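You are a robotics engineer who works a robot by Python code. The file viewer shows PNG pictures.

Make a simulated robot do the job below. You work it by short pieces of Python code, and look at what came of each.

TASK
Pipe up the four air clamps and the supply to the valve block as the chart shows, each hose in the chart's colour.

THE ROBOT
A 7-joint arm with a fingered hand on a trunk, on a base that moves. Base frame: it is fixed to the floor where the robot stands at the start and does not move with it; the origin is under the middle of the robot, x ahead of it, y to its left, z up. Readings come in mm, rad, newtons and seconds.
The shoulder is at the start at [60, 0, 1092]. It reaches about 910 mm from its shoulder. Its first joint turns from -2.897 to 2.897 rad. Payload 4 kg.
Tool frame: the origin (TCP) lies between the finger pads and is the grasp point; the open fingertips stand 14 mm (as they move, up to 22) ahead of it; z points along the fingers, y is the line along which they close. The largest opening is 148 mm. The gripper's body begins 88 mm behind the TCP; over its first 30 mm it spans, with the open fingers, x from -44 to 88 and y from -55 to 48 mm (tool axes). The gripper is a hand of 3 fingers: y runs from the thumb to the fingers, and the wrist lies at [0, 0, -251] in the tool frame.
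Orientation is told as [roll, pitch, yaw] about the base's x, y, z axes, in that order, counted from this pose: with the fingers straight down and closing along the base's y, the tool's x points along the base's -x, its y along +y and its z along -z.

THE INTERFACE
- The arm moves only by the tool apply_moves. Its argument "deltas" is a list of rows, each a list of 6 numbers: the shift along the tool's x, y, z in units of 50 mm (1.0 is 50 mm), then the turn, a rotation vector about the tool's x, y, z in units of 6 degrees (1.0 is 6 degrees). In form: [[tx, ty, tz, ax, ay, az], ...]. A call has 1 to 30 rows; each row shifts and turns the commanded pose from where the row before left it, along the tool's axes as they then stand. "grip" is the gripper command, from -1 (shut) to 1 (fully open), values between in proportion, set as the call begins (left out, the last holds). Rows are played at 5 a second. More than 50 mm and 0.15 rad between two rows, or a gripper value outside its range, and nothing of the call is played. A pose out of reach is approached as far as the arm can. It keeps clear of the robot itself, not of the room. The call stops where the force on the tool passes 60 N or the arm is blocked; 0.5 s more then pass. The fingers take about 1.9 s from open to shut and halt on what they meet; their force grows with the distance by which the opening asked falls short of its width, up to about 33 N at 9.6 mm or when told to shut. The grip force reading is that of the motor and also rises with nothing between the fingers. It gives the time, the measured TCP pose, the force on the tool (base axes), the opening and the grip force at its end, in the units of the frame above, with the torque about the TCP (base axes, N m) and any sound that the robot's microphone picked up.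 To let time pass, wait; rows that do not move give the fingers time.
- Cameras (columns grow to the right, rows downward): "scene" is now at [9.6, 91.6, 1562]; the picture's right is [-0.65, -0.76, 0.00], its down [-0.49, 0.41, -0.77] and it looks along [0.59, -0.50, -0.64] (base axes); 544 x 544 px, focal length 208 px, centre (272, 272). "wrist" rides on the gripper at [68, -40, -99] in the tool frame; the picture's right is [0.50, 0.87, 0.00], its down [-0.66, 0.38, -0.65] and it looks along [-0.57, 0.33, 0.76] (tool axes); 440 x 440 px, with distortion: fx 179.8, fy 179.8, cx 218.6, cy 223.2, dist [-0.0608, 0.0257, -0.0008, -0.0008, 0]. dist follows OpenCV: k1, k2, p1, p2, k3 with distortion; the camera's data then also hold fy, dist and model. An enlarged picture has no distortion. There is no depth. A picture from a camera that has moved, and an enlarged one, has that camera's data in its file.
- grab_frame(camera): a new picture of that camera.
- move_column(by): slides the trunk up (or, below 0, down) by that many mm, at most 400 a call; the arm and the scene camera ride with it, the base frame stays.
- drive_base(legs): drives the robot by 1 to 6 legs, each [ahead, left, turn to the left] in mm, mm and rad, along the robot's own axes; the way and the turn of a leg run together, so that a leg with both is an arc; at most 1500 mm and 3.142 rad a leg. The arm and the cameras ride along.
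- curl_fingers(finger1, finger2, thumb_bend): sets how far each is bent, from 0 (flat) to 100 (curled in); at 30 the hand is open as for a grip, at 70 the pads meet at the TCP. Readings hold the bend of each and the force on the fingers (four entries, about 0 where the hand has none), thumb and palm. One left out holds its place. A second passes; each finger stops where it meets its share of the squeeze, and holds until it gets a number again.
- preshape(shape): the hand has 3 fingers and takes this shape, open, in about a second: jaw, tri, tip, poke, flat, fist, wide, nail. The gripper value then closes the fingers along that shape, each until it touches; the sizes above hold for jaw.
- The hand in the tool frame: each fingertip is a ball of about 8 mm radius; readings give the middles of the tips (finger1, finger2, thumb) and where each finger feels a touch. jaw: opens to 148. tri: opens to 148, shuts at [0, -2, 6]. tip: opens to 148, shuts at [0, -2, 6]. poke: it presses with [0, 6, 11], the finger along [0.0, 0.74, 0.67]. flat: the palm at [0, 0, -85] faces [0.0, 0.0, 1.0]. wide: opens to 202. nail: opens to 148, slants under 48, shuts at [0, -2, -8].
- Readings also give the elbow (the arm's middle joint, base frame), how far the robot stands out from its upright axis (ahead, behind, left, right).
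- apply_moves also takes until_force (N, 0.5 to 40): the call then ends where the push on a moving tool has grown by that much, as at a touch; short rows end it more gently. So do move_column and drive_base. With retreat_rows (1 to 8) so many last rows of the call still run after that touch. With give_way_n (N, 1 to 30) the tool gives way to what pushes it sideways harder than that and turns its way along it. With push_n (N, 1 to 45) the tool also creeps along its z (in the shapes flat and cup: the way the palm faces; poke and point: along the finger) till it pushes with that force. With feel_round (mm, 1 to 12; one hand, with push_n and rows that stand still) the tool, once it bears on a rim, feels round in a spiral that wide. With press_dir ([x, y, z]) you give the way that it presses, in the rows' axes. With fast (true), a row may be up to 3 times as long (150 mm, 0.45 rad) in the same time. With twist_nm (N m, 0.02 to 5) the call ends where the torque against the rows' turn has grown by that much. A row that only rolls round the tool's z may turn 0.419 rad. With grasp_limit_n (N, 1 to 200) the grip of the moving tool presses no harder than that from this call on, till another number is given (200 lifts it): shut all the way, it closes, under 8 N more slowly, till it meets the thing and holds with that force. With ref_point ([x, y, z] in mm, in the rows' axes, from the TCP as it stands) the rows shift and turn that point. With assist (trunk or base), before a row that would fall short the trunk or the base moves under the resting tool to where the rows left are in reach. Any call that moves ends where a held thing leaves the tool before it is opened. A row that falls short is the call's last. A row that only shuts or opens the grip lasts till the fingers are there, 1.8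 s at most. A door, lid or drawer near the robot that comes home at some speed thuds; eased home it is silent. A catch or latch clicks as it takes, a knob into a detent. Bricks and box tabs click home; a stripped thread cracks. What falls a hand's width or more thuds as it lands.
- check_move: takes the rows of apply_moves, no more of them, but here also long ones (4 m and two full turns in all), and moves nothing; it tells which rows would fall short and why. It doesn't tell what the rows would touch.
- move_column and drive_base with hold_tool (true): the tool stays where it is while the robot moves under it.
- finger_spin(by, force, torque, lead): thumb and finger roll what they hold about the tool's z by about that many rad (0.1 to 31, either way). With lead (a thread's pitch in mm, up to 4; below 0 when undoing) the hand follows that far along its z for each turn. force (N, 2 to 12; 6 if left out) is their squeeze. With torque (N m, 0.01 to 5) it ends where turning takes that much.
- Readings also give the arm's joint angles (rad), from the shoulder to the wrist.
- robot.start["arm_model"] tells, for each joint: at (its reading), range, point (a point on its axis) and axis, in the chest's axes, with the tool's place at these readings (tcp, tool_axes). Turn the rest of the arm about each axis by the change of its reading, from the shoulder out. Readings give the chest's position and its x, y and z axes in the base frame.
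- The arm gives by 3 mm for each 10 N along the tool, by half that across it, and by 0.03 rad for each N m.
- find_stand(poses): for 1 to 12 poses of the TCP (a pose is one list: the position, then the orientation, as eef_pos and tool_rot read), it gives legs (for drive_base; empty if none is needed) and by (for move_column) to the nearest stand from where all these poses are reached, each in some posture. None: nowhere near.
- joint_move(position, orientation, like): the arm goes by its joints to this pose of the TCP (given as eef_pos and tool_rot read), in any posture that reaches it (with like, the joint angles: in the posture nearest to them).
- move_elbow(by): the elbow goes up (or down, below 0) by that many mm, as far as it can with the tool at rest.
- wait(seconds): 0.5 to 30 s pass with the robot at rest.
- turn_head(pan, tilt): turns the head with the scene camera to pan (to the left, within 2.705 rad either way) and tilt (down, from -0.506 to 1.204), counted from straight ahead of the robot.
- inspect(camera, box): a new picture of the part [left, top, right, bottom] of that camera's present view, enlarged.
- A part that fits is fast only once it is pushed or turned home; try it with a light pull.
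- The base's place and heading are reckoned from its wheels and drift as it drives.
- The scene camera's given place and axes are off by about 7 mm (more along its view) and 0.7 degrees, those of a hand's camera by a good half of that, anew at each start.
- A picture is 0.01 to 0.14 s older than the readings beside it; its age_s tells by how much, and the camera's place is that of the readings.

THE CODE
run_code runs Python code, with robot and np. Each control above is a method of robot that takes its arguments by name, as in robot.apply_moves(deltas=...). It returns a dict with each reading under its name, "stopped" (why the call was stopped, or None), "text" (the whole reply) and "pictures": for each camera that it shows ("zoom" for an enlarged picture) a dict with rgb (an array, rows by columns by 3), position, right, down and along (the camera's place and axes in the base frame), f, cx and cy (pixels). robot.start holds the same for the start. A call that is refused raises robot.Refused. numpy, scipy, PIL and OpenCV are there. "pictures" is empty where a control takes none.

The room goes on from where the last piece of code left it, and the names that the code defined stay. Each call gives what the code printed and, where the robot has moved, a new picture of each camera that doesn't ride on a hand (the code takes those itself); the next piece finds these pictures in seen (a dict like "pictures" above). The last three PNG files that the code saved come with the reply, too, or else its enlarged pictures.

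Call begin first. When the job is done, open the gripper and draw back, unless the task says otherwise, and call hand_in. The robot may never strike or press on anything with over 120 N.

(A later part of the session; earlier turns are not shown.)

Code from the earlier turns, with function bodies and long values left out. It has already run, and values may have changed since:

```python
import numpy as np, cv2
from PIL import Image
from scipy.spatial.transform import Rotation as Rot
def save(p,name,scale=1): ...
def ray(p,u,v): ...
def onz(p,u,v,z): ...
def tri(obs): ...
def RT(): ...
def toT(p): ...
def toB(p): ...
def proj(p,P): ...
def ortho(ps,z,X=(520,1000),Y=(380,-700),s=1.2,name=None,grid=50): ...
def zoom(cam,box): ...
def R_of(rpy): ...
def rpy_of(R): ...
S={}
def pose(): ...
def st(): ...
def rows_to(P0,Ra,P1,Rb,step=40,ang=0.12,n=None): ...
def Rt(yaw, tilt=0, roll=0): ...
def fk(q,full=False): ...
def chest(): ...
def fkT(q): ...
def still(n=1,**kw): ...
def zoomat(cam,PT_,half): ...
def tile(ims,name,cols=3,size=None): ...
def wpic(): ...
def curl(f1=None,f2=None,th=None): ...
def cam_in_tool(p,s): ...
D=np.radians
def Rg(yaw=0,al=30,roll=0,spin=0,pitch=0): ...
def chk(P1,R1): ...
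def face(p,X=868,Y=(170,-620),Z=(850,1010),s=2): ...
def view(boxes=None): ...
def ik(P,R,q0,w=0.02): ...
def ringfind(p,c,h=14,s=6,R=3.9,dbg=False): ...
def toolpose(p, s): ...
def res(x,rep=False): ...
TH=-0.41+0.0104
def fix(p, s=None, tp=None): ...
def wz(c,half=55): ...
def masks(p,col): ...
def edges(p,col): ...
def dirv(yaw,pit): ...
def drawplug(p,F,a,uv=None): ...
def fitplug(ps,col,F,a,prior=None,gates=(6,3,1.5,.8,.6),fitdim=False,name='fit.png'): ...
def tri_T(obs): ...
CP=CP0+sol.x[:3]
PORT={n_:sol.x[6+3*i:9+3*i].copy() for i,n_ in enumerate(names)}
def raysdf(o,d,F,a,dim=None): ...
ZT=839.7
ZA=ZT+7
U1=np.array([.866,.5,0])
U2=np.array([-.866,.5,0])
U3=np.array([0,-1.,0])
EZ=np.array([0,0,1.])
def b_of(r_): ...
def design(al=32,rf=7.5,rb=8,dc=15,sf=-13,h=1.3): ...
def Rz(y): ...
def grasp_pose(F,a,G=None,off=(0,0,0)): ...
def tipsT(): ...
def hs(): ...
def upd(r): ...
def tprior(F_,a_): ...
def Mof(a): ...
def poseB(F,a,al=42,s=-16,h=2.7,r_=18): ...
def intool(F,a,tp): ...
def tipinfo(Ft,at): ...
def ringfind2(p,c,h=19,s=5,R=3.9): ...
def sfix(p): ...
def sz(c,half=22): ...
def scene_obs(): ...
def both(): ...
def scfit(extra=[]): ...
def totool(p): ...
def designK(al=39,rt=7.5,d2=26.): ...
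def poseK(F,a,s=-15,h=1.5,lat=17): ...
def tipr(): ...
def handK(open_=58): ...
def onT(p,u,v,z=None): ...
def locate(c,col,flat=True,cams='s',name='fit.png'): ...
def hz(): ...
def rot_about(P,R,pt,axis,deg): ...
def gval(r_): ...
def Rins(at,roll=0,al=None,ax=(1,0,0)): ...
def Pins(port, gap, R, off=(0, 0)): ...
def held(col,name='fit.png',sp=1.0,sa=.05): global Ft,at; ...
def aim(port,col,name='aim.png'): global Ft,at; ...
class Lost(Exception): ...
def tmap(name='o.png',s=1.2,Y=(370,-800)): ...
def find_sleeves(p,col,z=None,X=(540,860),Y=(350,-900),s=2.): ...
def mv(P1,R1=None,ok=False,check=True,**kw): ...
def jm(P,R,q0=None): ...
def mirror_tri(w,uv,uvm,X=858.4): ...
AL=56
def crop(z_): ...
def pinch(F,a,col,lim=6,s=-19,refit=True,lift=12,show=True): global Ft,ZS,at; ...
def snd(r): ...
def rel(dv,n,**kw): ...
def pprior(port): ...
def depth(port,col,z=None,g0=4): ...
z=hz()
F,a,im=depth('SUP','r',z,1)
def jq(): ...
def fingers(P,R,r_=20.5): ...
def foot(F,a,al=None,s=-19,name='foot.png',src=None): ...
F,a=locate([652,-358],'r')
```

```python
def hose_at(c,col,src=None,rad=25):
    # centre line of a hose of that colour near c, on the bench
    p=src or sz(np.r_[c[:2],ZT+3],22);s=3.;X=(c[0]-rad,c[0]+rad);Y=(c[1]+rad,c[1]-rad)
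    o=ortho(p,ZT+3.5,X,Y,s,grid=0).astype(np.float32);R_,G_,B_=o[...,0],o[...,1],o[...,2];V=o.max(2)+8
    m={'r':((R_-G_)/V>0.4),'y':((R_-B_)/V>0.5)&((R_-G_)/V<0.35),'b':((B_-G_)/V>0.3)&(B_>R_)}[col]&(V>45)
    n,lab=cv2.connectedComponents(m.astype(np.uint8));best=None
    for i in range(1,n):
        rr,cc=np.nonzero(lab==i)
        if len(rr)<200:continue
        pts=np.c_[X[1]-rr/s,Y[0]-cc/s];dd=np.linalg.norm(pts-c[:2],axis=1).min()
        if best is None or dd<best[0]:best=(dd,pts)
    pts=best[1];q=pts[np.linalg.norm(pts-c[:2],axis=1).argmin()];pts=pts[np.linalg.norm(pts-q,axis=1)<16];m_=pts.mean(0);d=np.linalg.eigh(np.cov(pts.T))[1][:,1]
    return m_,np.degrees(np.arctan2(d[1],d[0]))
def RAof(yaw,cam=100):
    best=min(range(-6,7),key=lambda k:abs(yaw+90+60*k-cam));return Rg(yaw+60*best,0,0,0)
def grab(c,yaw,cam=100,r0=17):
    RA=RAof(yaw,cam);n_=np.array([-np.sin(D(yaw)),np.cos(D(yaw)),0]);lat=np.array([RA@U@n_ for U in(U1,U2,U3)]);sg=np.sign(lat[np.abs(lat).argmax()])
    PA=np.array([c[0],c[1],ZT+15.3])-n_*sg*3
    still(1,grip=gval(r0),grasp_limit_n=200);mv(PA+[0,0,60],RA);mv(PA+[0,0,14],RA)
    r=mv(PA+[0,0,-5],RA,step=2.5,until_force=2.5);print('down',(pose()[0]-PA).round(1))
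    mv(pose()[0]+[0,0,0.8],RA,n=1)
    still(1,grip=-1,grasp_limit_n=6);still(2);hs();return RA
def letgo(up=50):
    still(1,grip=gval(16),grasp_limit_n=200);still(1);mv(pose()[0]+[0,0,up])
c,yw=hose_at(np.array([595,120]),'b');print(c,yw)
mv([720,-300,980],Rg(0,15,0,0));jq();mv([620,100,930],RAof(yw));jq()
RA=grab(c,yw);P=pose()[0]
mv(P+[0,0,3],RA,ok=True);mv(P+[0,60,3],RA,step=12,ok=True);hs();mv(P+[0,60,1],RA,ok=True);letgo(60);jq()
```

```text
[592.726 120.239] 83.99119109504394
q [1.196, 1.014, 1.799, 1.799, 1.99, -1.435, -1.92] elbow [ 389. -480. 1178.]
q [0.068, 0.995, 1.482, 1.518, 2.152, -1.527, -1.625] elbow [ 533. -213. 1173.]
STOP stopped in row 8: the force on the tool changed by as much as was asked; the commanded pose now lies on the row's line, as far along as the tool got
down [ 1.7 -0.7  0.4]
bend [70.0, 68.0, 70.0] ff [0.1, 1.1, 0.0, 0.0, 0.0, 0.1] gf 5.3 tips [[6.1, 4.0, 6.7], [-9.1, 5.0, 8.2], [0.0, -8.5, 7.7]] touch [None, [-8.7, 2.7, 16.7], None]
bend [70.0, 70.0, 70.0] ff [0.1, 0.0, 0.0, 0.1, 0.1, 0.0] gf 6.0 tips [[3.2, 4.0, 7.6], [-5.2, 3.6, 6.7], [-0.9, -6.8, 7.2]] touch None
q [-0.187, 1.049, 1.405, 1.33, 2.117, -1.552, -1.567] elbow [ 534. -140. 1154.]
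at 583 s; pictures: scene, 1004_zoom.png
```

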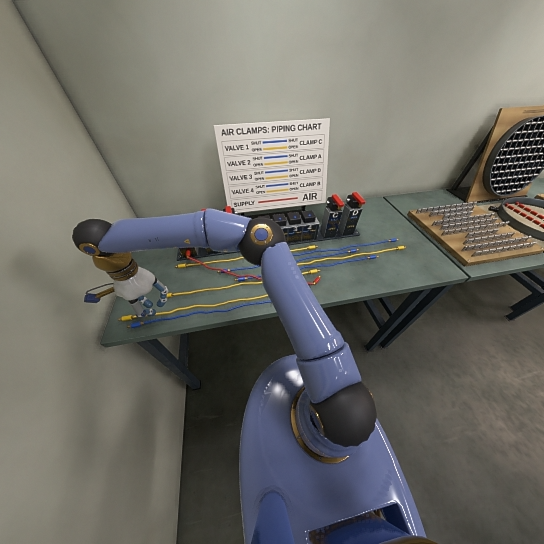

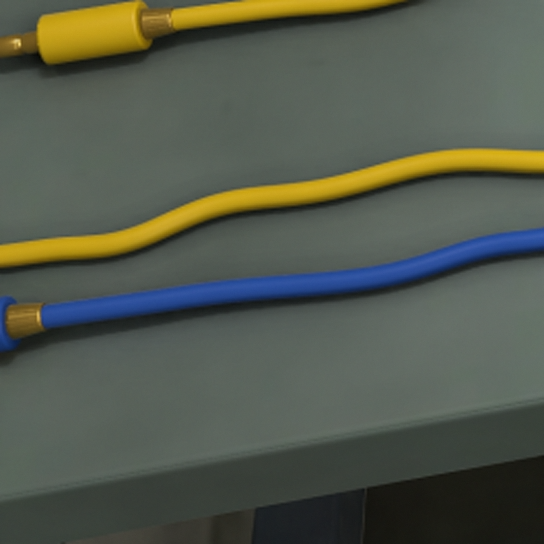

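```python
def chkpath(wps):
    P,R=pose();rows=[]
    for P1,R1 in wps:
        P1=np.array(P1,float);rows+=rows_to(P,R,P1,R1,150,0.45);P,R=P1,R1
    return robot.check_move(deltas=rows[:30])['text'].split('\n')[0]
def inspose(port,gap,roll=0):
    R=Rg(0,AL,roll,-30);Fn=PORT[port]-[14+gap,0,0];return Fn+Rot.from_euler('x',D(roll)).apply([-19,0,2.5])-R@(-17.3/2*U1+6*EZ),R
def reset(yaw=0):
    P,R=pose()
    if P[2]<1000: mv([min(P[0],760),P[1],1000])
    mv([660,-230,1080],Rg(yaw,10,0,-30));jm([660,-230,1080],Rg(yaw,10,0,-30))
reset(0);AL=53
F,a=np.array([651.3,-356.6,ZA]),dirv(D(-49.3),0)
P_,R_=poseB(F,a,AL,s=-20,h=2,r_=17.3)
print(chkpath([([700,-330,960],Rg(-30,30,0,-30)),(P_+[0,0,50],R_),(P_,R_),(P_+[0,0,40],R_),inspose('AIR',25),inspose('AIR',-14)]))
```

```text
jm [ 0.3   0.01  0.3   1.68 -0.    1.27  1.05] [-0.11, 0.012, -0.113, 1.681, 0.005, 1.272, 1.042] None
every row is in reach
at 592 s; pictures: scene
```

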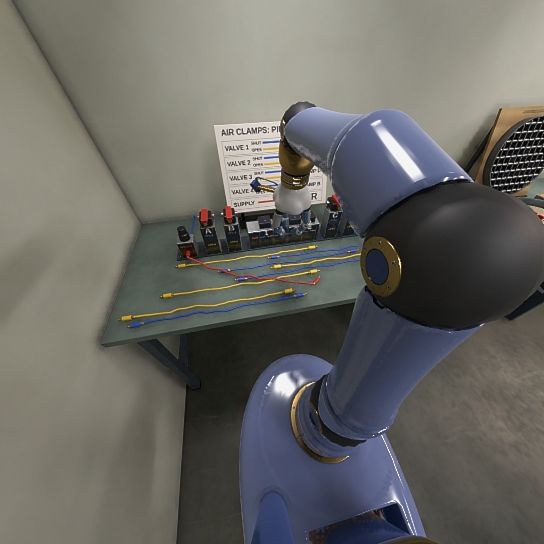

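```python
F,a=locate([652,-358],'r')
P_,R_=poseB(F,a,AL,s=-20,h=2,r_=17.3)
still(1,grip=gval(20.5),grasp_limit_n=200)
mv([700,-330,960],Rg(-30,30,0,-30));jq();mv(P_+[0,0,50],R_);jq()
pinch(F,a,'r',s=-20);jq()
```

```text
plug [ 651.1 -356.7  846.7] yaw -49.3 pitch -0.1 [143] 0.112
q [-0.051, 0.056, -0.175, 2.108, -0.379, 0.524, 1.731] elbow [ 308. -231. 1327.]
q [-1.47, 0.756, -1.557, 2.529, -0.201, -0.007, 2.278] elbow [ 311.   -2. 1239.]
refit [ 0.1  0.8 -0.1] [ 0.644 -0.765 -0.003] [172] 0.14
STOP stopped in row 5: the force on the tool changed by as much as was asked; the commanded pose now lies on the row's line, as far along as the tool got
down [ 0.1 -0.1  1.2] [0.0, 0.1, 0.1, 0.0, 1.9, 0.0] [None, None, [-4.8, -21.4, 14.6]]
bend [70.0, 66.0, 66.0] ff [0.0, 2.2, 0.0, 0.1, 2.2, 0.0] gf 3.1 tips [[9.4, 5.1, 3.3], [-13.7, 9.2, 6.1], [-0.8, -12.7, 5.0]] touch [None, [-10.2, 2.0, 5.7], [-4.2, -8.4, 7.1]]
STOP stopped in row 4: the force on the tool changed by as much as was asked; the commanded pose now lies on the row's line, as far along as the tool got
bend [70.0, 66.0, 66.0] ff [0.0, 3.1, 0.0, 0.0, 3.7, 0.0] gf 3.3 tips [[9.4, 5.1, 3.3], [-12.1, 10.1, 4.8], [-0.8, -12.7, 5.0]] touch [None, [-11.3, 3.9, 6.4], [-3.9, -7.9, 5.9]]
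seat [[-10.8, 0.3, 18.0], [-19.3, -14.7, 4.1], [-19.9, 10.7, 2.7]]
bend [70.0, 66.0, 66.0] ff [0.0, 2.3, 0.0, 0.0, 2.3, 0.0] gf 3.0 tips [[9.4, 5.1, 3.3], [-12.8, 8.9, 4.2], [-0.8, -12.7, 5.0]] touch [None, [-11.2, 2.2, 5.8], [-4.1, -8.9, 6.4]]
bend [72.0, 67.0, 67.0] ff [0.0, 4.5, 0.0, 0.1, 4.7, 0.0] gf 6.5 tips [[4.9, 2.0, 1.1], [-10.9, 9.8, 5.0], [0.3, -12.7, 5.1]] touch [None, [-10.2, 4.3, 5.6], [-4.5, -8.2, 7.1]]
q [-1.347, 0.833, -1.386, 2.539, -0.115, -0.101, 2.302] elbow [ 341.   10. 1216.]
at 606 s; pictures: scene, fit.png, t.png
```

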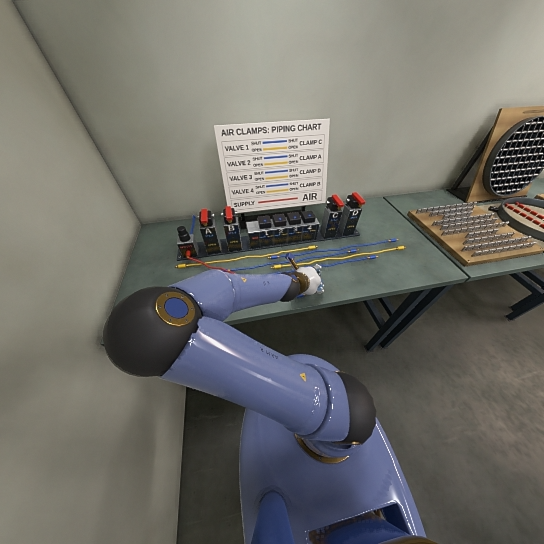

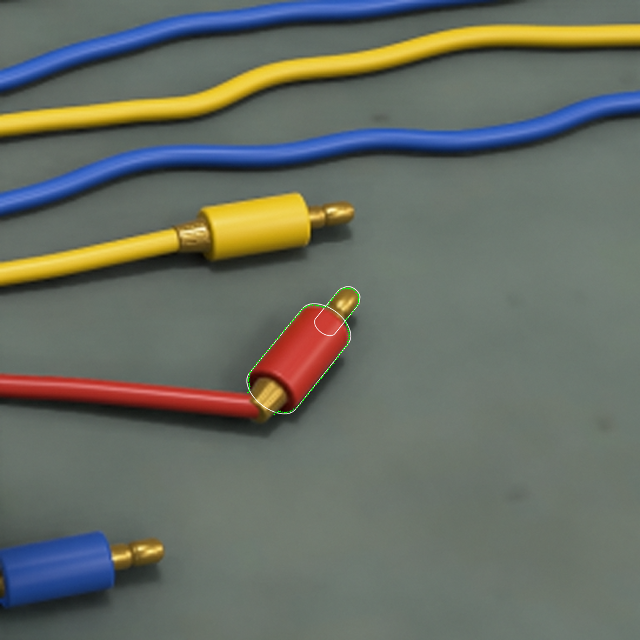

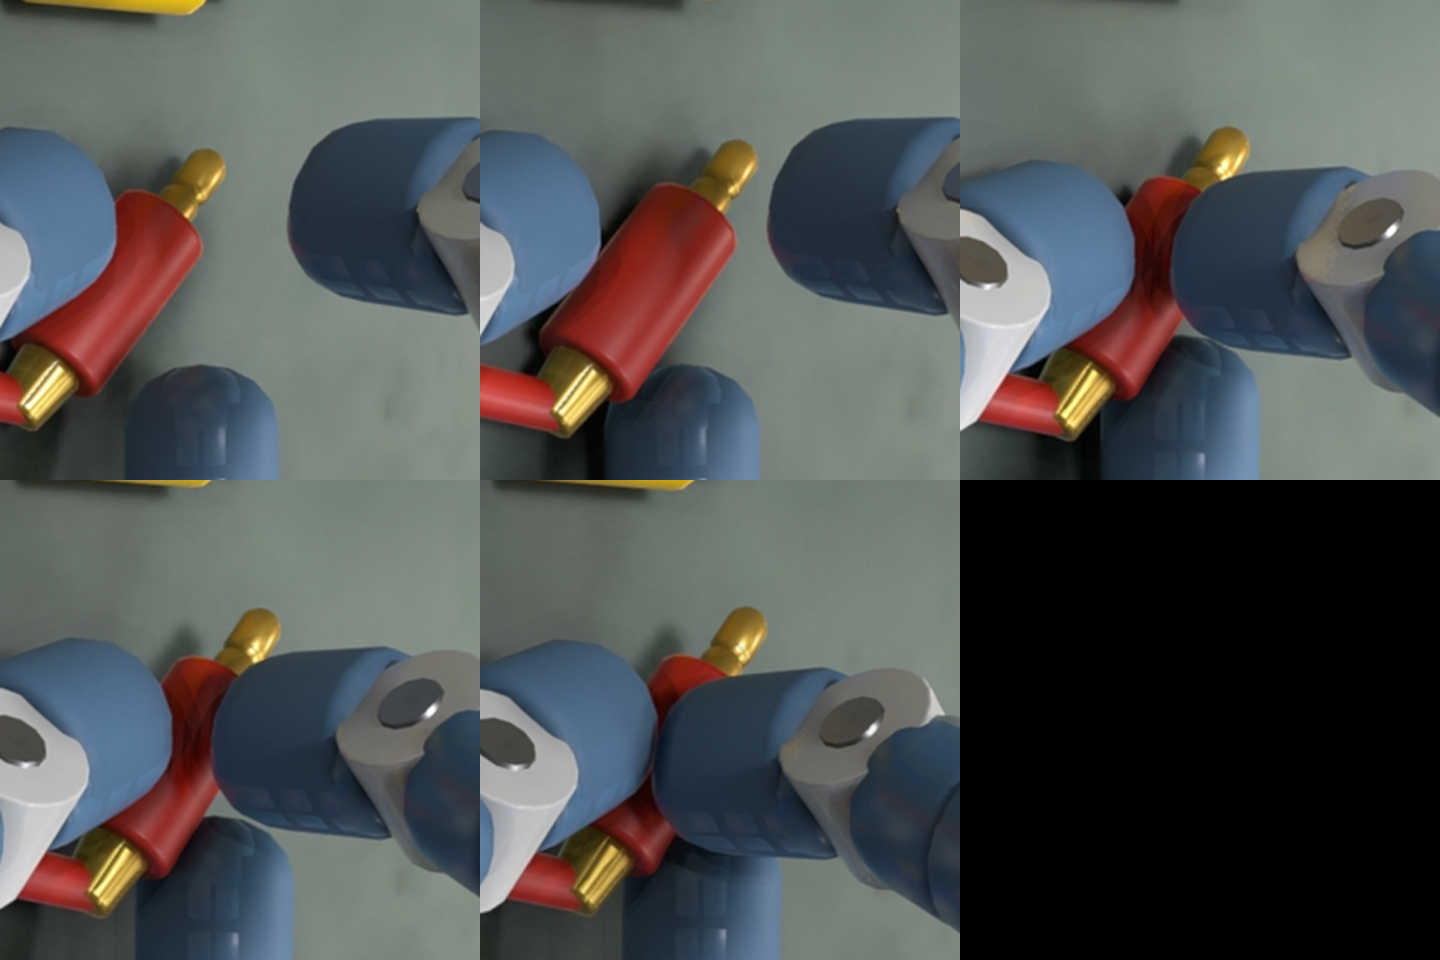

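```python
def carry(wps,col):
    global ZS
    ZS=[hz()]
    try:
        for P1,R1 in wps:
            mv(P1,R1,step=18,ang=.08);hs();ZS.append(hz())
    finally: tile([crop(z_) for z_ in ZS],'t.png',3,400)
w,Ft,at,inf0=held('r');tipinfo(Ft,at)
RI=Rins(at);P,R=pose()
carry([([P[0]+10,P[1]+15,893],R),([715,-240,893],Rg(-35,AL,0,-30)),([770,-175,895],Rg(-10,AL,0,-30)),(Pins('AIR',22,RI),RI)],'r');jq()
w,Ft,at,inf0=held('r');RI=Rins(at)
mv(Pins('AIR',6,RI),RI,step=8);still(1);st();hs()
tip,f=aim('AIR','r')
```

```text
held: tip moved [ 0.7 -0.2 -0.1] axis [ 0.67  -0.742 -0.038] [102] 0.132
  tip s -17.1 dist 14.9 [ 1.9  0.9 14.7]
  tip s -20.0 dist 13.2 [-9.1 -8.5  4.4]
  tip s -20.1 dist 13.0 [9.4 8.4 3.2]
bend [72.0, 67.0, 67.0] ff [0.1, 5.1, 0.0, 0.1, 4.7, 0.0] gf 5.8 tips [[4.9, 2.0, 1.1], [-12.8, 8.9, 5.6], [0.3, -12.7, 5.1]] touch [None, [-9.7, 4.1, 5.3], [-3.3, -8.2, 6.9]]
bend [72.0, 67.0, 67.0] ff [0.0, 5.2, 0.0, 0.0, 5.1, 0.1] gf 6.4 tips [[4.9, 2.0, 1.1], [-12.8, 8.9, 5.6], [0.3, -12.7, 5.1]] touch [None, [-11.3, 3.2, 6.4], [-3.8, -7.9, 6.9]]
bend [72.0, 67.0, 67.0] ff [0.0, 5.1, 0.0, 0.1, 4.9, 0.0] gf 5.9 tips [[4.9, 2.0, 1.1], [-12.8, 8.9, 5.6], [0.3, -12.7, 5.1]] touch [None, [-11.8, 2.8, 6.1], [-4.5, -7.6, 6.4]]
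bend [72.0, 67.0, 67.0] ff [0.0, 5.1, 0.0, 0.1, 5.0, 0.0] gf 6.1 tips [[4.9, 2.0, 1.1], [-12.8, 8.9, 5.6], [0.3, -12.7, 5.1]] touch [None, [-11.2, 3.4, 5.2], [-4.4, -7.9, 5.9]]
q [-1.134, 0.663, -1.098, 2.22, -0.506, -0.429, 2.091] elbow [ 373.  -42. 1250.]
held: tip moved [-0.4  0.  -0.5] axis [ 1.    -0.007 -0.004] [90] 0.128
t 612.3 P [ 818.1 -157.4  894.2] z [ 0.818 -0.025 -0.575] x [0.511 0.491 0.705] F [-0.3  0.1 -0.2] w 12.0 gf 6.1 stop None
bend [72.0, 67.0, 67.0] ff [0.0, 5.1, 0.0, 0.1, 4.9, 0.0] gf 6.1 tips [[4.9, 2.0, 1.1], [-12.8, 8.9, 5.6], [0.3, -12.7, 5.1]] touch [None, [-10.6, 2.7, 6.0], [-4.7, -8.0, 5.8]]
held: tip moved [ 0.1 -0.  -0.1] axis [ 1.    -0.003  0.003] [94] 0.084
tip-port [-5.4 -1.3 -0.3] ring (array([ 0. , -0.4, -0.3]), 0.9)
at 612 s; pictures: scene, t.png, aim.png
```

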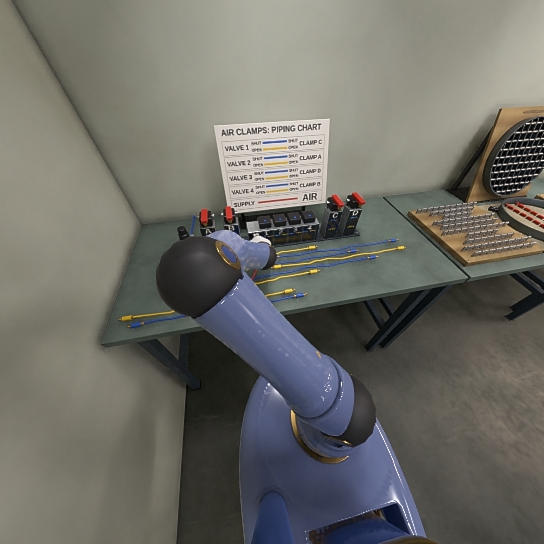

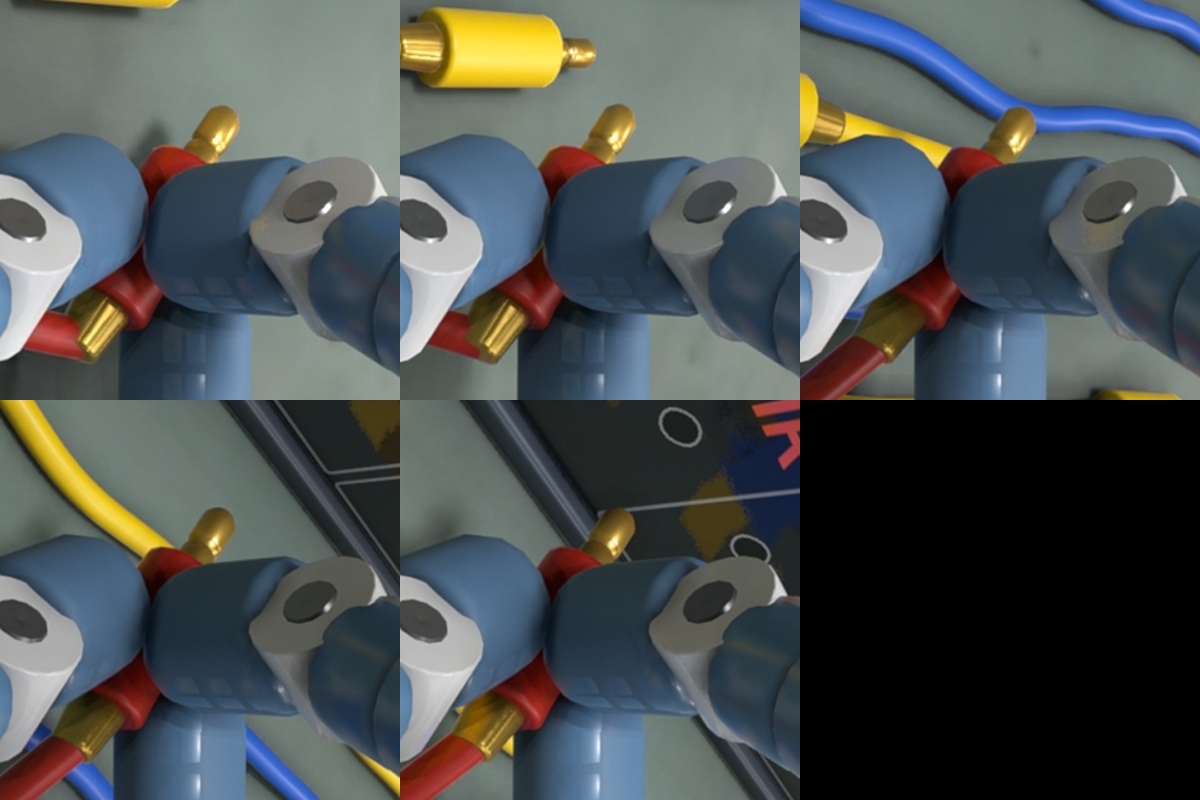

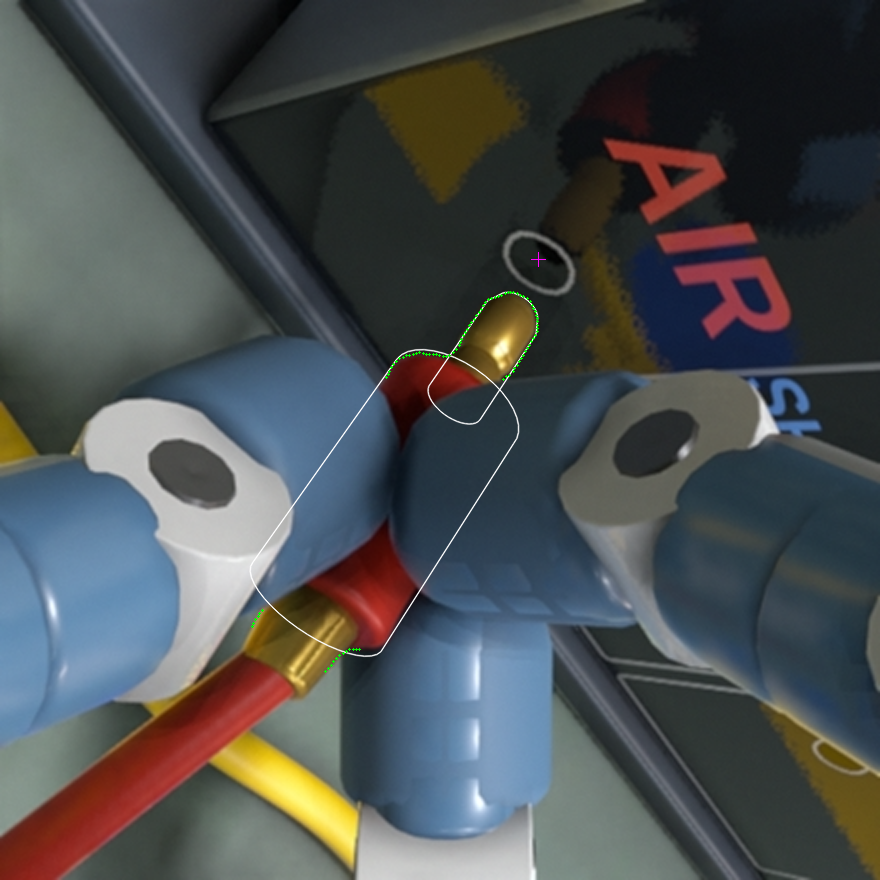

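```python
print(pose(), Ft, at, RI, tip, f)
```

```text
(array([ 818.097, -157.422,  894.2  ]), array([[ 0.511,  0.265,  0.818],
       [ 0.491, -0.871, -0.025],
       [ 0.705,  0.415, -0.575]])) [ 1.884  1.883 23.659] [0.511 0.27  0.817] [[ 0.514  0.265  0.816]
 [ 0.486 -0.874 -0.022]
 [ 0.707  0.408 -0.578]] [ 853.048 -159.101  882.66 ] (array([ 858.405, -158.193,  882.613]), 0.9027268290519714, array([[[ 14,  16,  18],
        [ 14,  16,  17],
        [ 14,  15,  16],
        ...,
        [ 17,  31,  64],
        [ 18,  32,  64],
        [ 18,  32,  64]],

       [[ 16,  19,  21],
        [ 16,  17,  19],
        [ 13,  14,  16],
        ...,
        [ 17,  31,  63],
        [ 15,  30,  63],
        [ 17,  31,  63]],

       [[ 20,  23,  24],
        [ 19,  21,  23],
        [ 15,  17,  18],
        ...,
        [ 17,  31,  63],
        [ 15,  30,  62],
        [ 16,  31,  62]],

       ...,

       [[ 34,  39,  36],
        [ 35,  40,  37],
        [ 35,  41,  37],
        ...,
        [172, 138,  59],
        [168, 134,  57],
        [164, 129,  55]],

       [[ 33,  39,  37],
        [ 34,  40,  37],
        [ 35,  41,  38],
        ...,
        [179, 143,  61],
        [177, 142,  61],
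        [172, 137,  59]],

       [[ 32,  39,  37],
        [ 34,  40,  38],
        [ 34,  40,  38],
        ...,
        [191, 153,  67],
        [185, 149,  64],
        [181, 145,  63]]], shape=(121, 121, 3), dtype=uint8))
at 612 s; pictures: none, as the robot has not moved
```

```python
rel([0,0.9,0],1); still(1)
tip,f=aim('AIR','r')
```

```text
held: tip moved [-0. -0. -0.] axis [ 1.    -0.004  0.003] [91] 0.074
tip-port [-5.1 -0.8 -0.2] ring (array([ 0. , -1. , -0.9]), 0.9)
at 613 s; pictures: scene, aim.png
```

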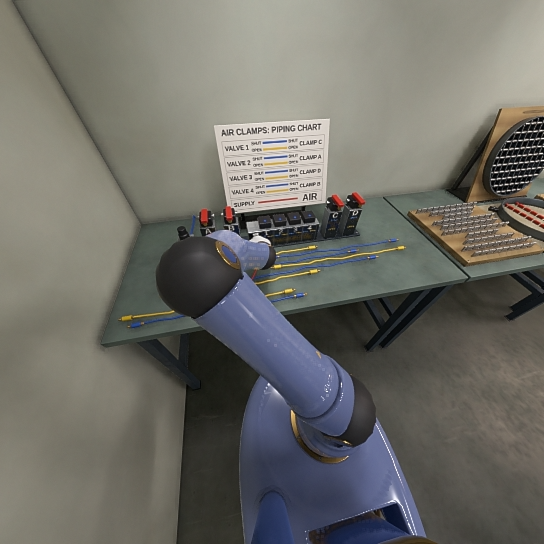

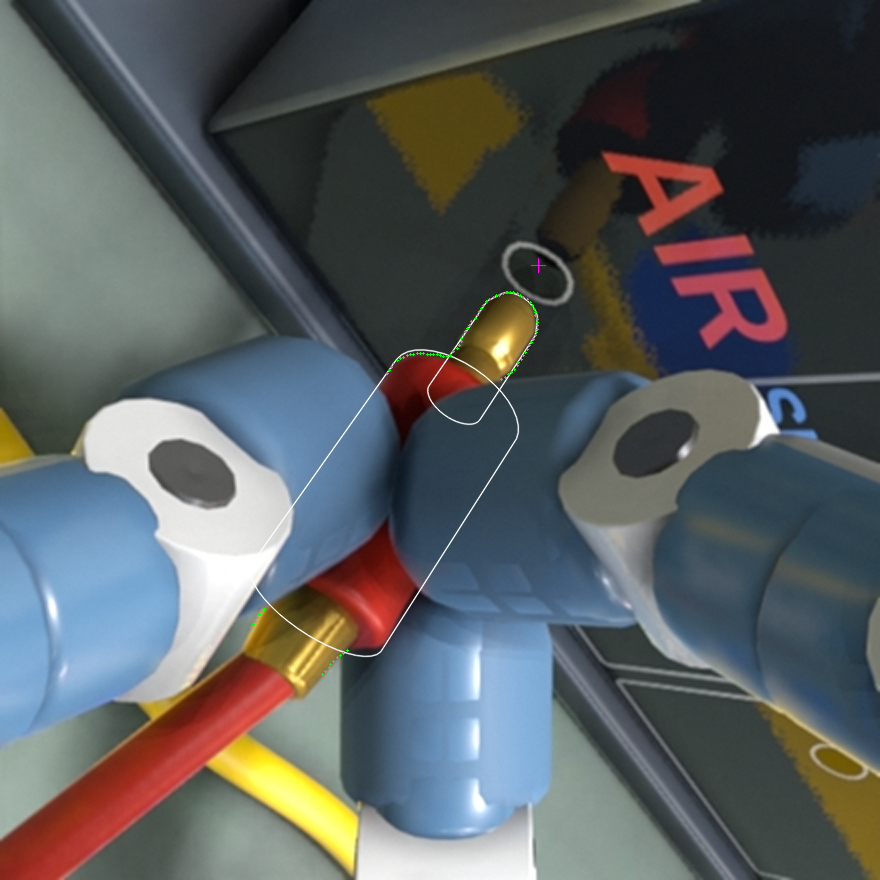

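```python
print([k for k in S.keys()])
rel([0,0,-0.3],1)
P0=pose()[0].copy()
for i in range(3):
    r=rel([5,0,0],4,until_force=3); print((pose()[0]-P0).round(1),r['stopped'],S['force'] if 'force' in S else None,snd(r)); hs()
    if r['stopped']: break
z=hz();F,a,im=depth('AIR','r',z,8);Image.fromarray(im).save('aim.png')
```

```text
['stopped', 'text', 'time', 'eef_pos', 'tool_rot', 'force', 'mean force', 'moment', 'gripper_width', 'grasp_force', 'shape', 'bend', 'finger forces', 'fingertips', 'touch', 'joint angles', 'elbow', "joints allow a turn about the tool's z of", 'trunk travel left (down, up)', 'robot x, y, heading', 'stands out', 'chest position', 'chest axes', 'head pan, tilt']
[ 3.4 -0.1  0.8] None [0.2, -0.8, -0.8] []
bend [72.0, 67.0, 67.0] ff [0.0, 5.0, 0.0, 0.1, 5.0, 0.0] gf 6.0 tips [[4.9, 2.0, 1.1], [-12.8, 8.9, 5.6], [0.3, -12.7, 5.1]] touch [None, [-11.3, 2.1, 6.3], [-4.0, -7.1, 5.7]]
[ 8.7 -0.1  0.6] None [-2.0, 0.9, -0.1] []
bend [72.0, 67.0, 67.0] ff [0.1, 5.4, 0.1, 0.0, 5.6, 0.0] gf 5.4 tips [[4.9, 2.0, 1.1], [-12.8, 8.9, 5.6], [0.3, -12.7, 5.1]] touch [None, [-11.1, 2.4, 5.7], [-4.1, -8.0, 6.6]]
[13.3 -0.2  0.9] stopped in row 4: the force on the tool changed by as much as was asked; the commanded pose now lies on the row's line, as far along as the tool got [1.2, 0.4, 0.7] []
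bend [72.0, 67.0, 67.0] ff [0.0, 4.8, 0.1, 0.0, 5.4, 0.0] gf 6.0 tips [[4.9, 2.0, 1.1], [-12.8, 8.9, 5.6], [0.3, -12.7, 5.1]] touch [None, [-11.4, 3.6, 6.0], [-4.0, -8.3, 6.6]]
gap 6.7 off [-0.5 -0.1] axis [ 0.998 -0.025 -0.053] [69] 0.134
at 617 s; pictures: scene, aim.png
```

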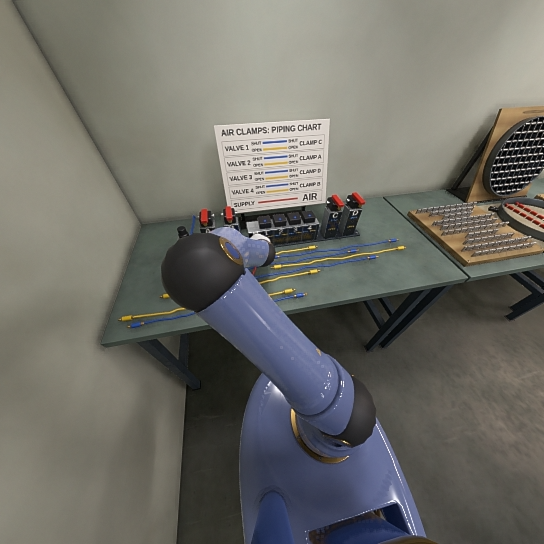

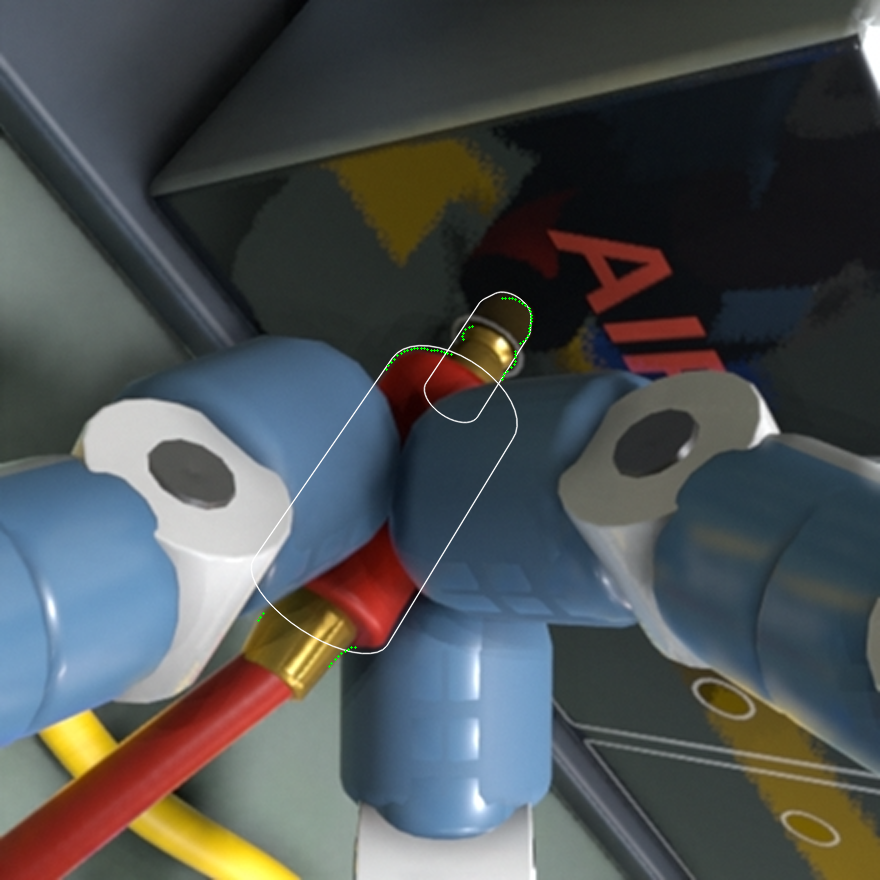

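```python
for i in range(3):
    r=rel([2,0,0],2,until_force=6); print((pose()[0]-P0).round(1),bool(r['stopped']),S['force'],snd(r)); hs()
    if r['stopped']: break
z=hz();F,a,im=depth('AIR','r',z,5);Image.fromarray(im).save('aim.png')
print((tipsT()-PORT['AIR']).round(1))
```

```text
[12.5  0.7  0.8] False [-3.2, 0.8, 0.0] []
bend [72.0, 67.0, 67.0] ff [0.1, 5.1, 0.0, 0.0, 5.4, 0.0] gf 6.1 tips [[4.9, 2.0, 1.1], [-12.8, 8.9, 5.6], [0.3, -12.7, 5.1]] touch [None, [-10.6, 3.0, 6.2], [-3.9, -8.0, 7.2]]
[13.4 -0.3  0.2] False [-4.3, 1.5, 1.0] []
bend [72.0, 67.0, 67.0] ff [0.0, 5.5, 0.0, 0.1, 5.8, 0.0] gf 5.8 tips [[4.9, 2.0, 1.1], [-12.0, 7.6, 4.6], [0.3, -12.7, 5.1]] touch [None, [-11.6, 3.0, 5.5], [-4.6, -7.6, 6.1]]
[15.5 -0.7  0.7] False [-5.5, 3.8, 0.4] []
bend [72.0, 67.0, 67.0] ff [0.0, 5.8, 0.1, 0.0, 6.3, 0.0] gf 6.0 tips [[5.3, 2.0, 2.7], [-12.5, 9.0, 4.3], [0.3, -12.7, 5.1]] touch [None, [-10.8, 3.2, 5.6], [-4.7, -8.5, 5.6]]
gap 6.0 off [ 0.1 -0.9] axis [ 0.999  0.041 -0.023] [49] 0.162
[[-19.5   0.5  14.3]
 [-25.4 -14.3   3.7]
 [-24.   10.8   3.3]]
at 619 s; pictures: scene, aim.png
```

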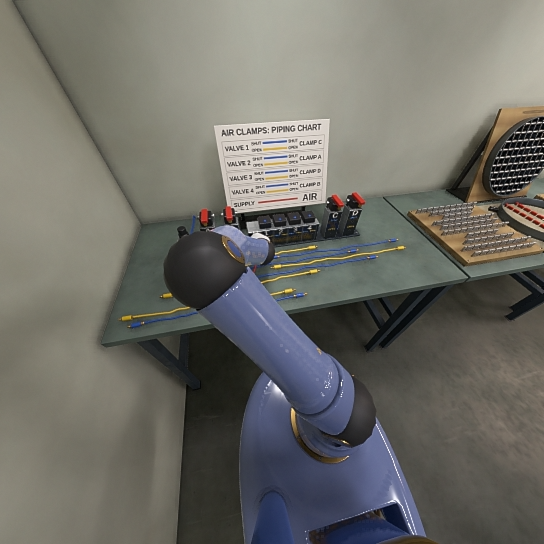

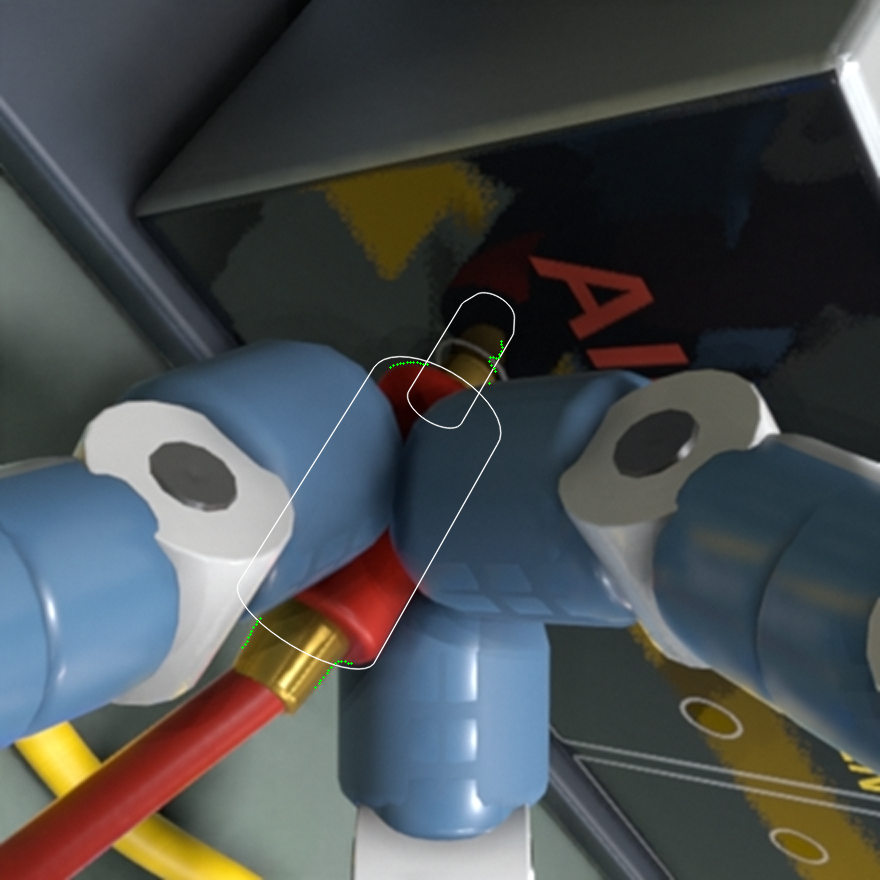

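```python
rel([-3.5,0.5,0],2); print(S['force'])
still(1,grip=gval(19.5),grasp_limit_n=200); still(1); hs(); print(S['force'])
z=hz();F,a,im=depth('AIR','r',z,5);Image.fromarray(im).save('aim.png')
print((tipsT()-PORT['AIR']).round(1))
```

```text
[-1.2, 1.2, 0.3]
bend [64.0, 64.0, 64.0] ff [0.1, 0.1, 0.0, 0.1, 0.0, 0.0] gf 0.1 tips [[16.4, 8.6, 6.3], [-15.7, 10.4, 6.2], [-0.1, -18.7, 6.3]] touch None
[0.9, -0.2, 0.3]
gap 5.2 off [-0.1 -0.6] axis [1.    0.009 0.011] [143] 0.104
[[ -9.1   1.7  22.2]
 [-25.1 -15.6   0.3]
 [-24.8  17.4  -0.8]]
at 622 s; pictures: scene, aim.png
```

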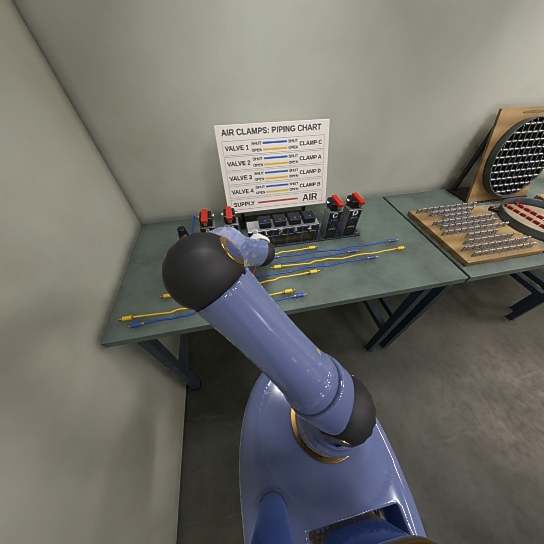

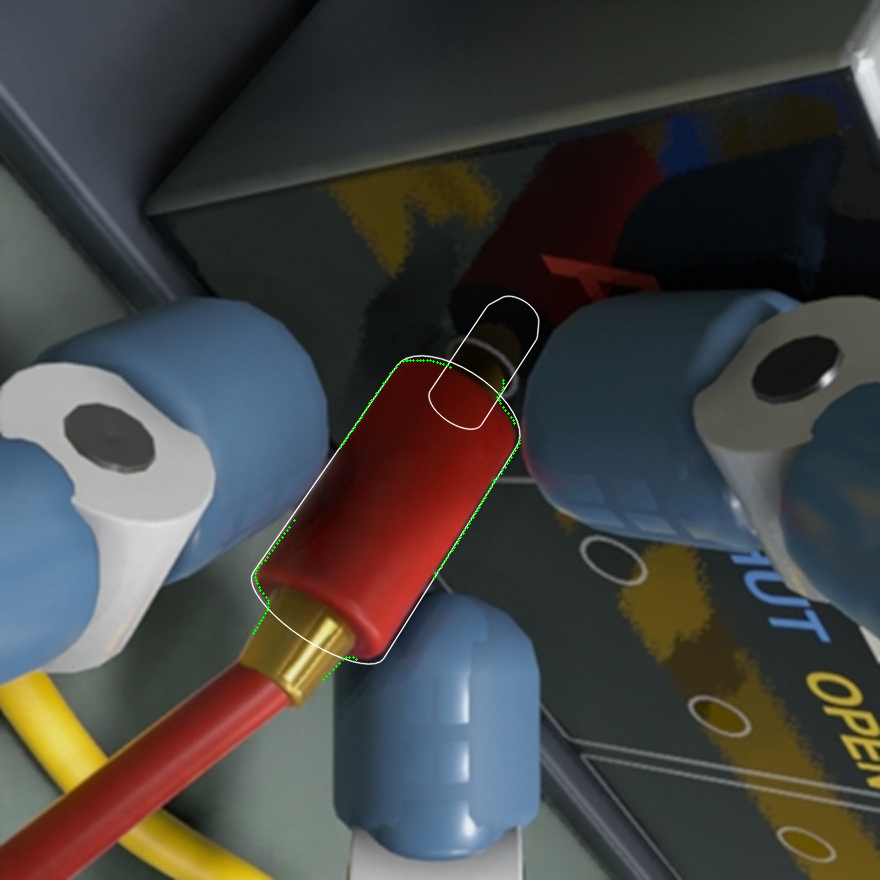

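```python
Fs=np.array([F[0],PORT['AIR'][1],PORT['AIR'][2]])
P_,R_=poseB(Fs,np.array([1.,0,0]),58,s=-30,h=-2.5,r_=13)
print((P_-pose()[0]).round(1))
r=mv(P_,R_,step=3,until_force=4);print(r['stopped'],S['force']);hs()
Z1=hz()
still(1,grip=-1,grasp_limit_n=25);still(2);hs();print(S['force']);print((tipsT()-PORT['AIR']).round(1))
Z2=hz();tile([Z1['rgb'],Z2['rgb']],'t.png',2,600)
```

```text
[-11.9  -1.3  -4.5]
None [0.4, -0.4, 0.6]
bend [64.0, 64.0, 64.0] ff [0.0, 0.0, 0.1, 0.0, 0.0, 0.1] gf 0.0 tips [[16.2, 10.3, 6.0], [-15.7, 10.4, 6.2], [-0.1, -18.7, 6.3]] touch None
bend [70.0, 68.0, 67.0] ff [3.7, 2.8, 0.0, 0.0, 3.4, 0.0] gf 5.0 tips [[8.1, 4.3, 5.5], [-11.1, 7.2, 6.6], [-0.7, -10.7, 5.3]] touch [[5.1, 2.2, 12.9], [-6.6, 1.3, 8.8], [-2.2, -5.8, 7.7]]
[-0.5, 0.6, 0.9]
[[-28.9   0.9  11.3]
 [-36.  -11.2  -2.2]
 [-37.1   9.5  -1.4]]
at 625 s; pictures: scene, t.png
```

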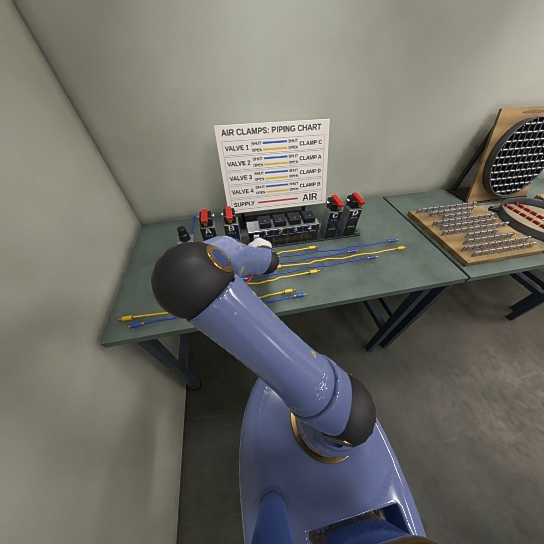

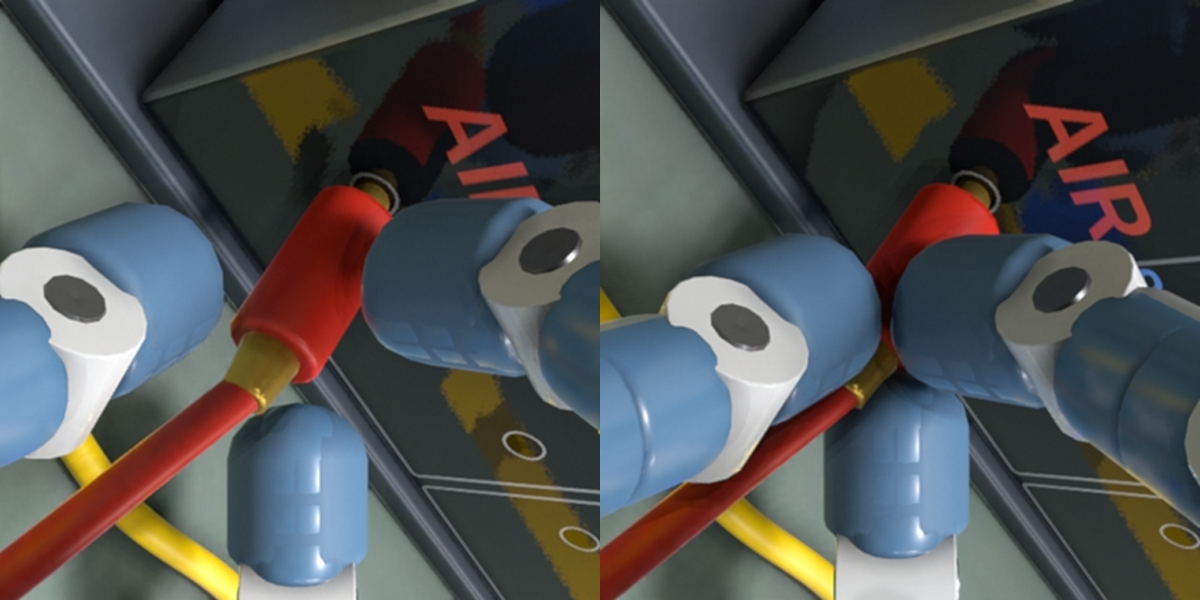

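```python
still(3);hs();print(S['force'])
P0=pose()[0].copy()
for i in range(4):
    r=rel([3,0,0],3,until_force=12); print((pose()[0]-P0).round(1),bool(r['stopped']),S['force'],snd(r),(tipsT()-PORT['AIR']).round(1).tolist(),S['finger forces'],S['grasp_force'])
    if snd(r): break
Z2=hz();tile([Z2['rgb']],'t.png',1,700)
```

```text
bend [70.0, 68.0, 67.0] ff [3.6, 2.9, 0.1, 0.0, 3.4, 0.0] gf 4.9 tips [[8.1, 4.3, 5.5], [-11.1, 7.2, 6.6], [-0.7, -10.7, 5.3]] touch [[5.2, 3.0, 12.2], [-7.1, 2.1, 7.5], [-1.7, -5.6, 7.9]]
[0.7, 0.3, 1.0]
[-1.1 -0.9  1.1] False [-6.2, 3.5, 1.1] [] [[-30.7, -0.1, 11.2], [-38.1, -11.7, -1.5], [-38.2, 8.6, -0.3]] [4.1, 3.7, 0.0, 0.1, 6.3, 0.0] 4.8
[ 0.5 -1.2  1.5] False [-11.4, 7.3, 2.1] [] [[-29.1, -0.4, 11.6], [-36.5, -12.0, -1.1], [-36.6, 8.3, 0.1]] [5.8, 4.4, 0.0, 0.0, 9.3, 0.0] 5.1
[ 3.  -2.1  0.7] False [-12.5, 7.5, 1.4] [] [[-26.5, -1.3, 10.8], [-34.6, -12.4, -1.3], [-34.1, 7.4, -0.7]] [5.0, 5.2, 0.0, 0.0, 11.0, 0.0] 5.1
[ 6.6 -1.7  1.5] False [-9.3, 5.5, 2.8] ['heard: snap'] [[-23.0, -0.9, 11.6], [-31.1, -12.0, -0.5], [-30.6, 7.8, 0.1]] [4.2, 4.6, 0.0, 0.1, 9.8, 0.1] 5.0
at 629 s; pictures: scene, t.png
```

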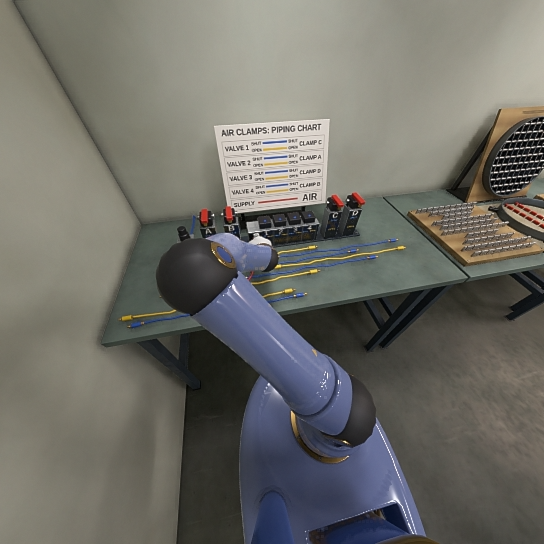

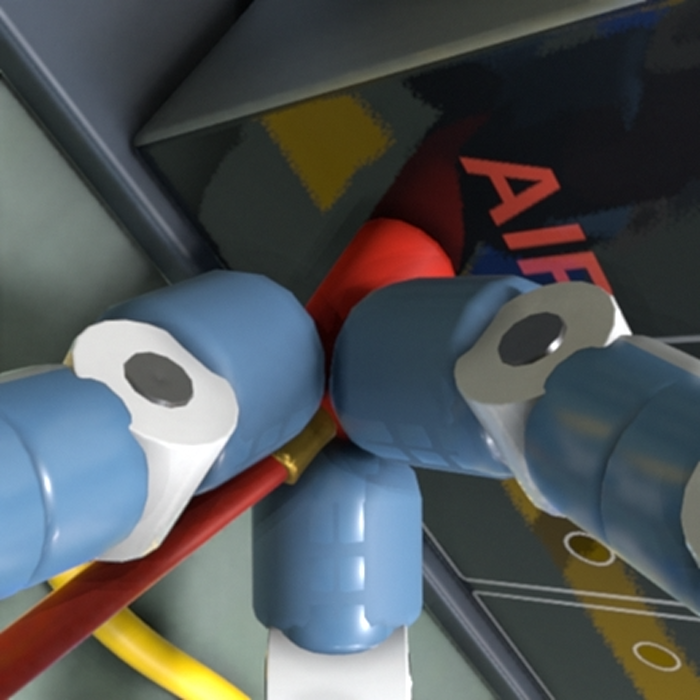

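```python
def fT(): 
    f_=np.array(S['mean force'] if S.get('mean force') is not None else S['force']);c,s=np.cos(TH),np.sin(TH)
    f_=np.array(S['force']);return np.array([c*f_[0]+s*f_[1],-s*f_[0]+c*f_[1],f_[2]]).round(1)
r=rel([1.5,0,0],2,until_force=6);print(fT(),snd(r))
rel([-5,0,0],3);print(fT(),(pose()[0]-P0).round(1))
for i in range(2):
    rel([-2,0,0],2);print(fT(),(pose()[0]-P0).round(1),S['finger forces'])
still(1,grip=gval(18.5),grasp_limit_n=200);still(1);hs()
rel([-3,0,3],2)
z=hz();F,a,im=depth('AIR','r',z,1);Image.fromarray(im).save('aim.png')
```

```text
[-14.5   2.9   3.2] []
[-2.9  1.3  0.8] [ 6.3 -1.5  1.7]
[-0.6  2.   2.9] [ 6.  -0.5  2.3] [3.7, 2.5, 0.0, 0.0, 5.0, 0.1]
[2.2 1.5 1. ] [ 5.5 -0.6  2.3] [2.5, 2.3, 0.0, 0.0, 4.0, 0.0]
bend [64.0, 64.0, 64.0] ff [0.1, 0.0, 0.0, 0.0, 0.0, 0.0] gf 0.1 tips [[15.8, 10.1, 5.5], [-16.2, 10.1, 6.2], [-0.5, -18.7, 5.9]] touch None
gap -0.0 off [ 0.4 -0.3] axis [1.    0.007 0.006] [150] 0.119
at 634 s; pictures: scene, aim.png
```

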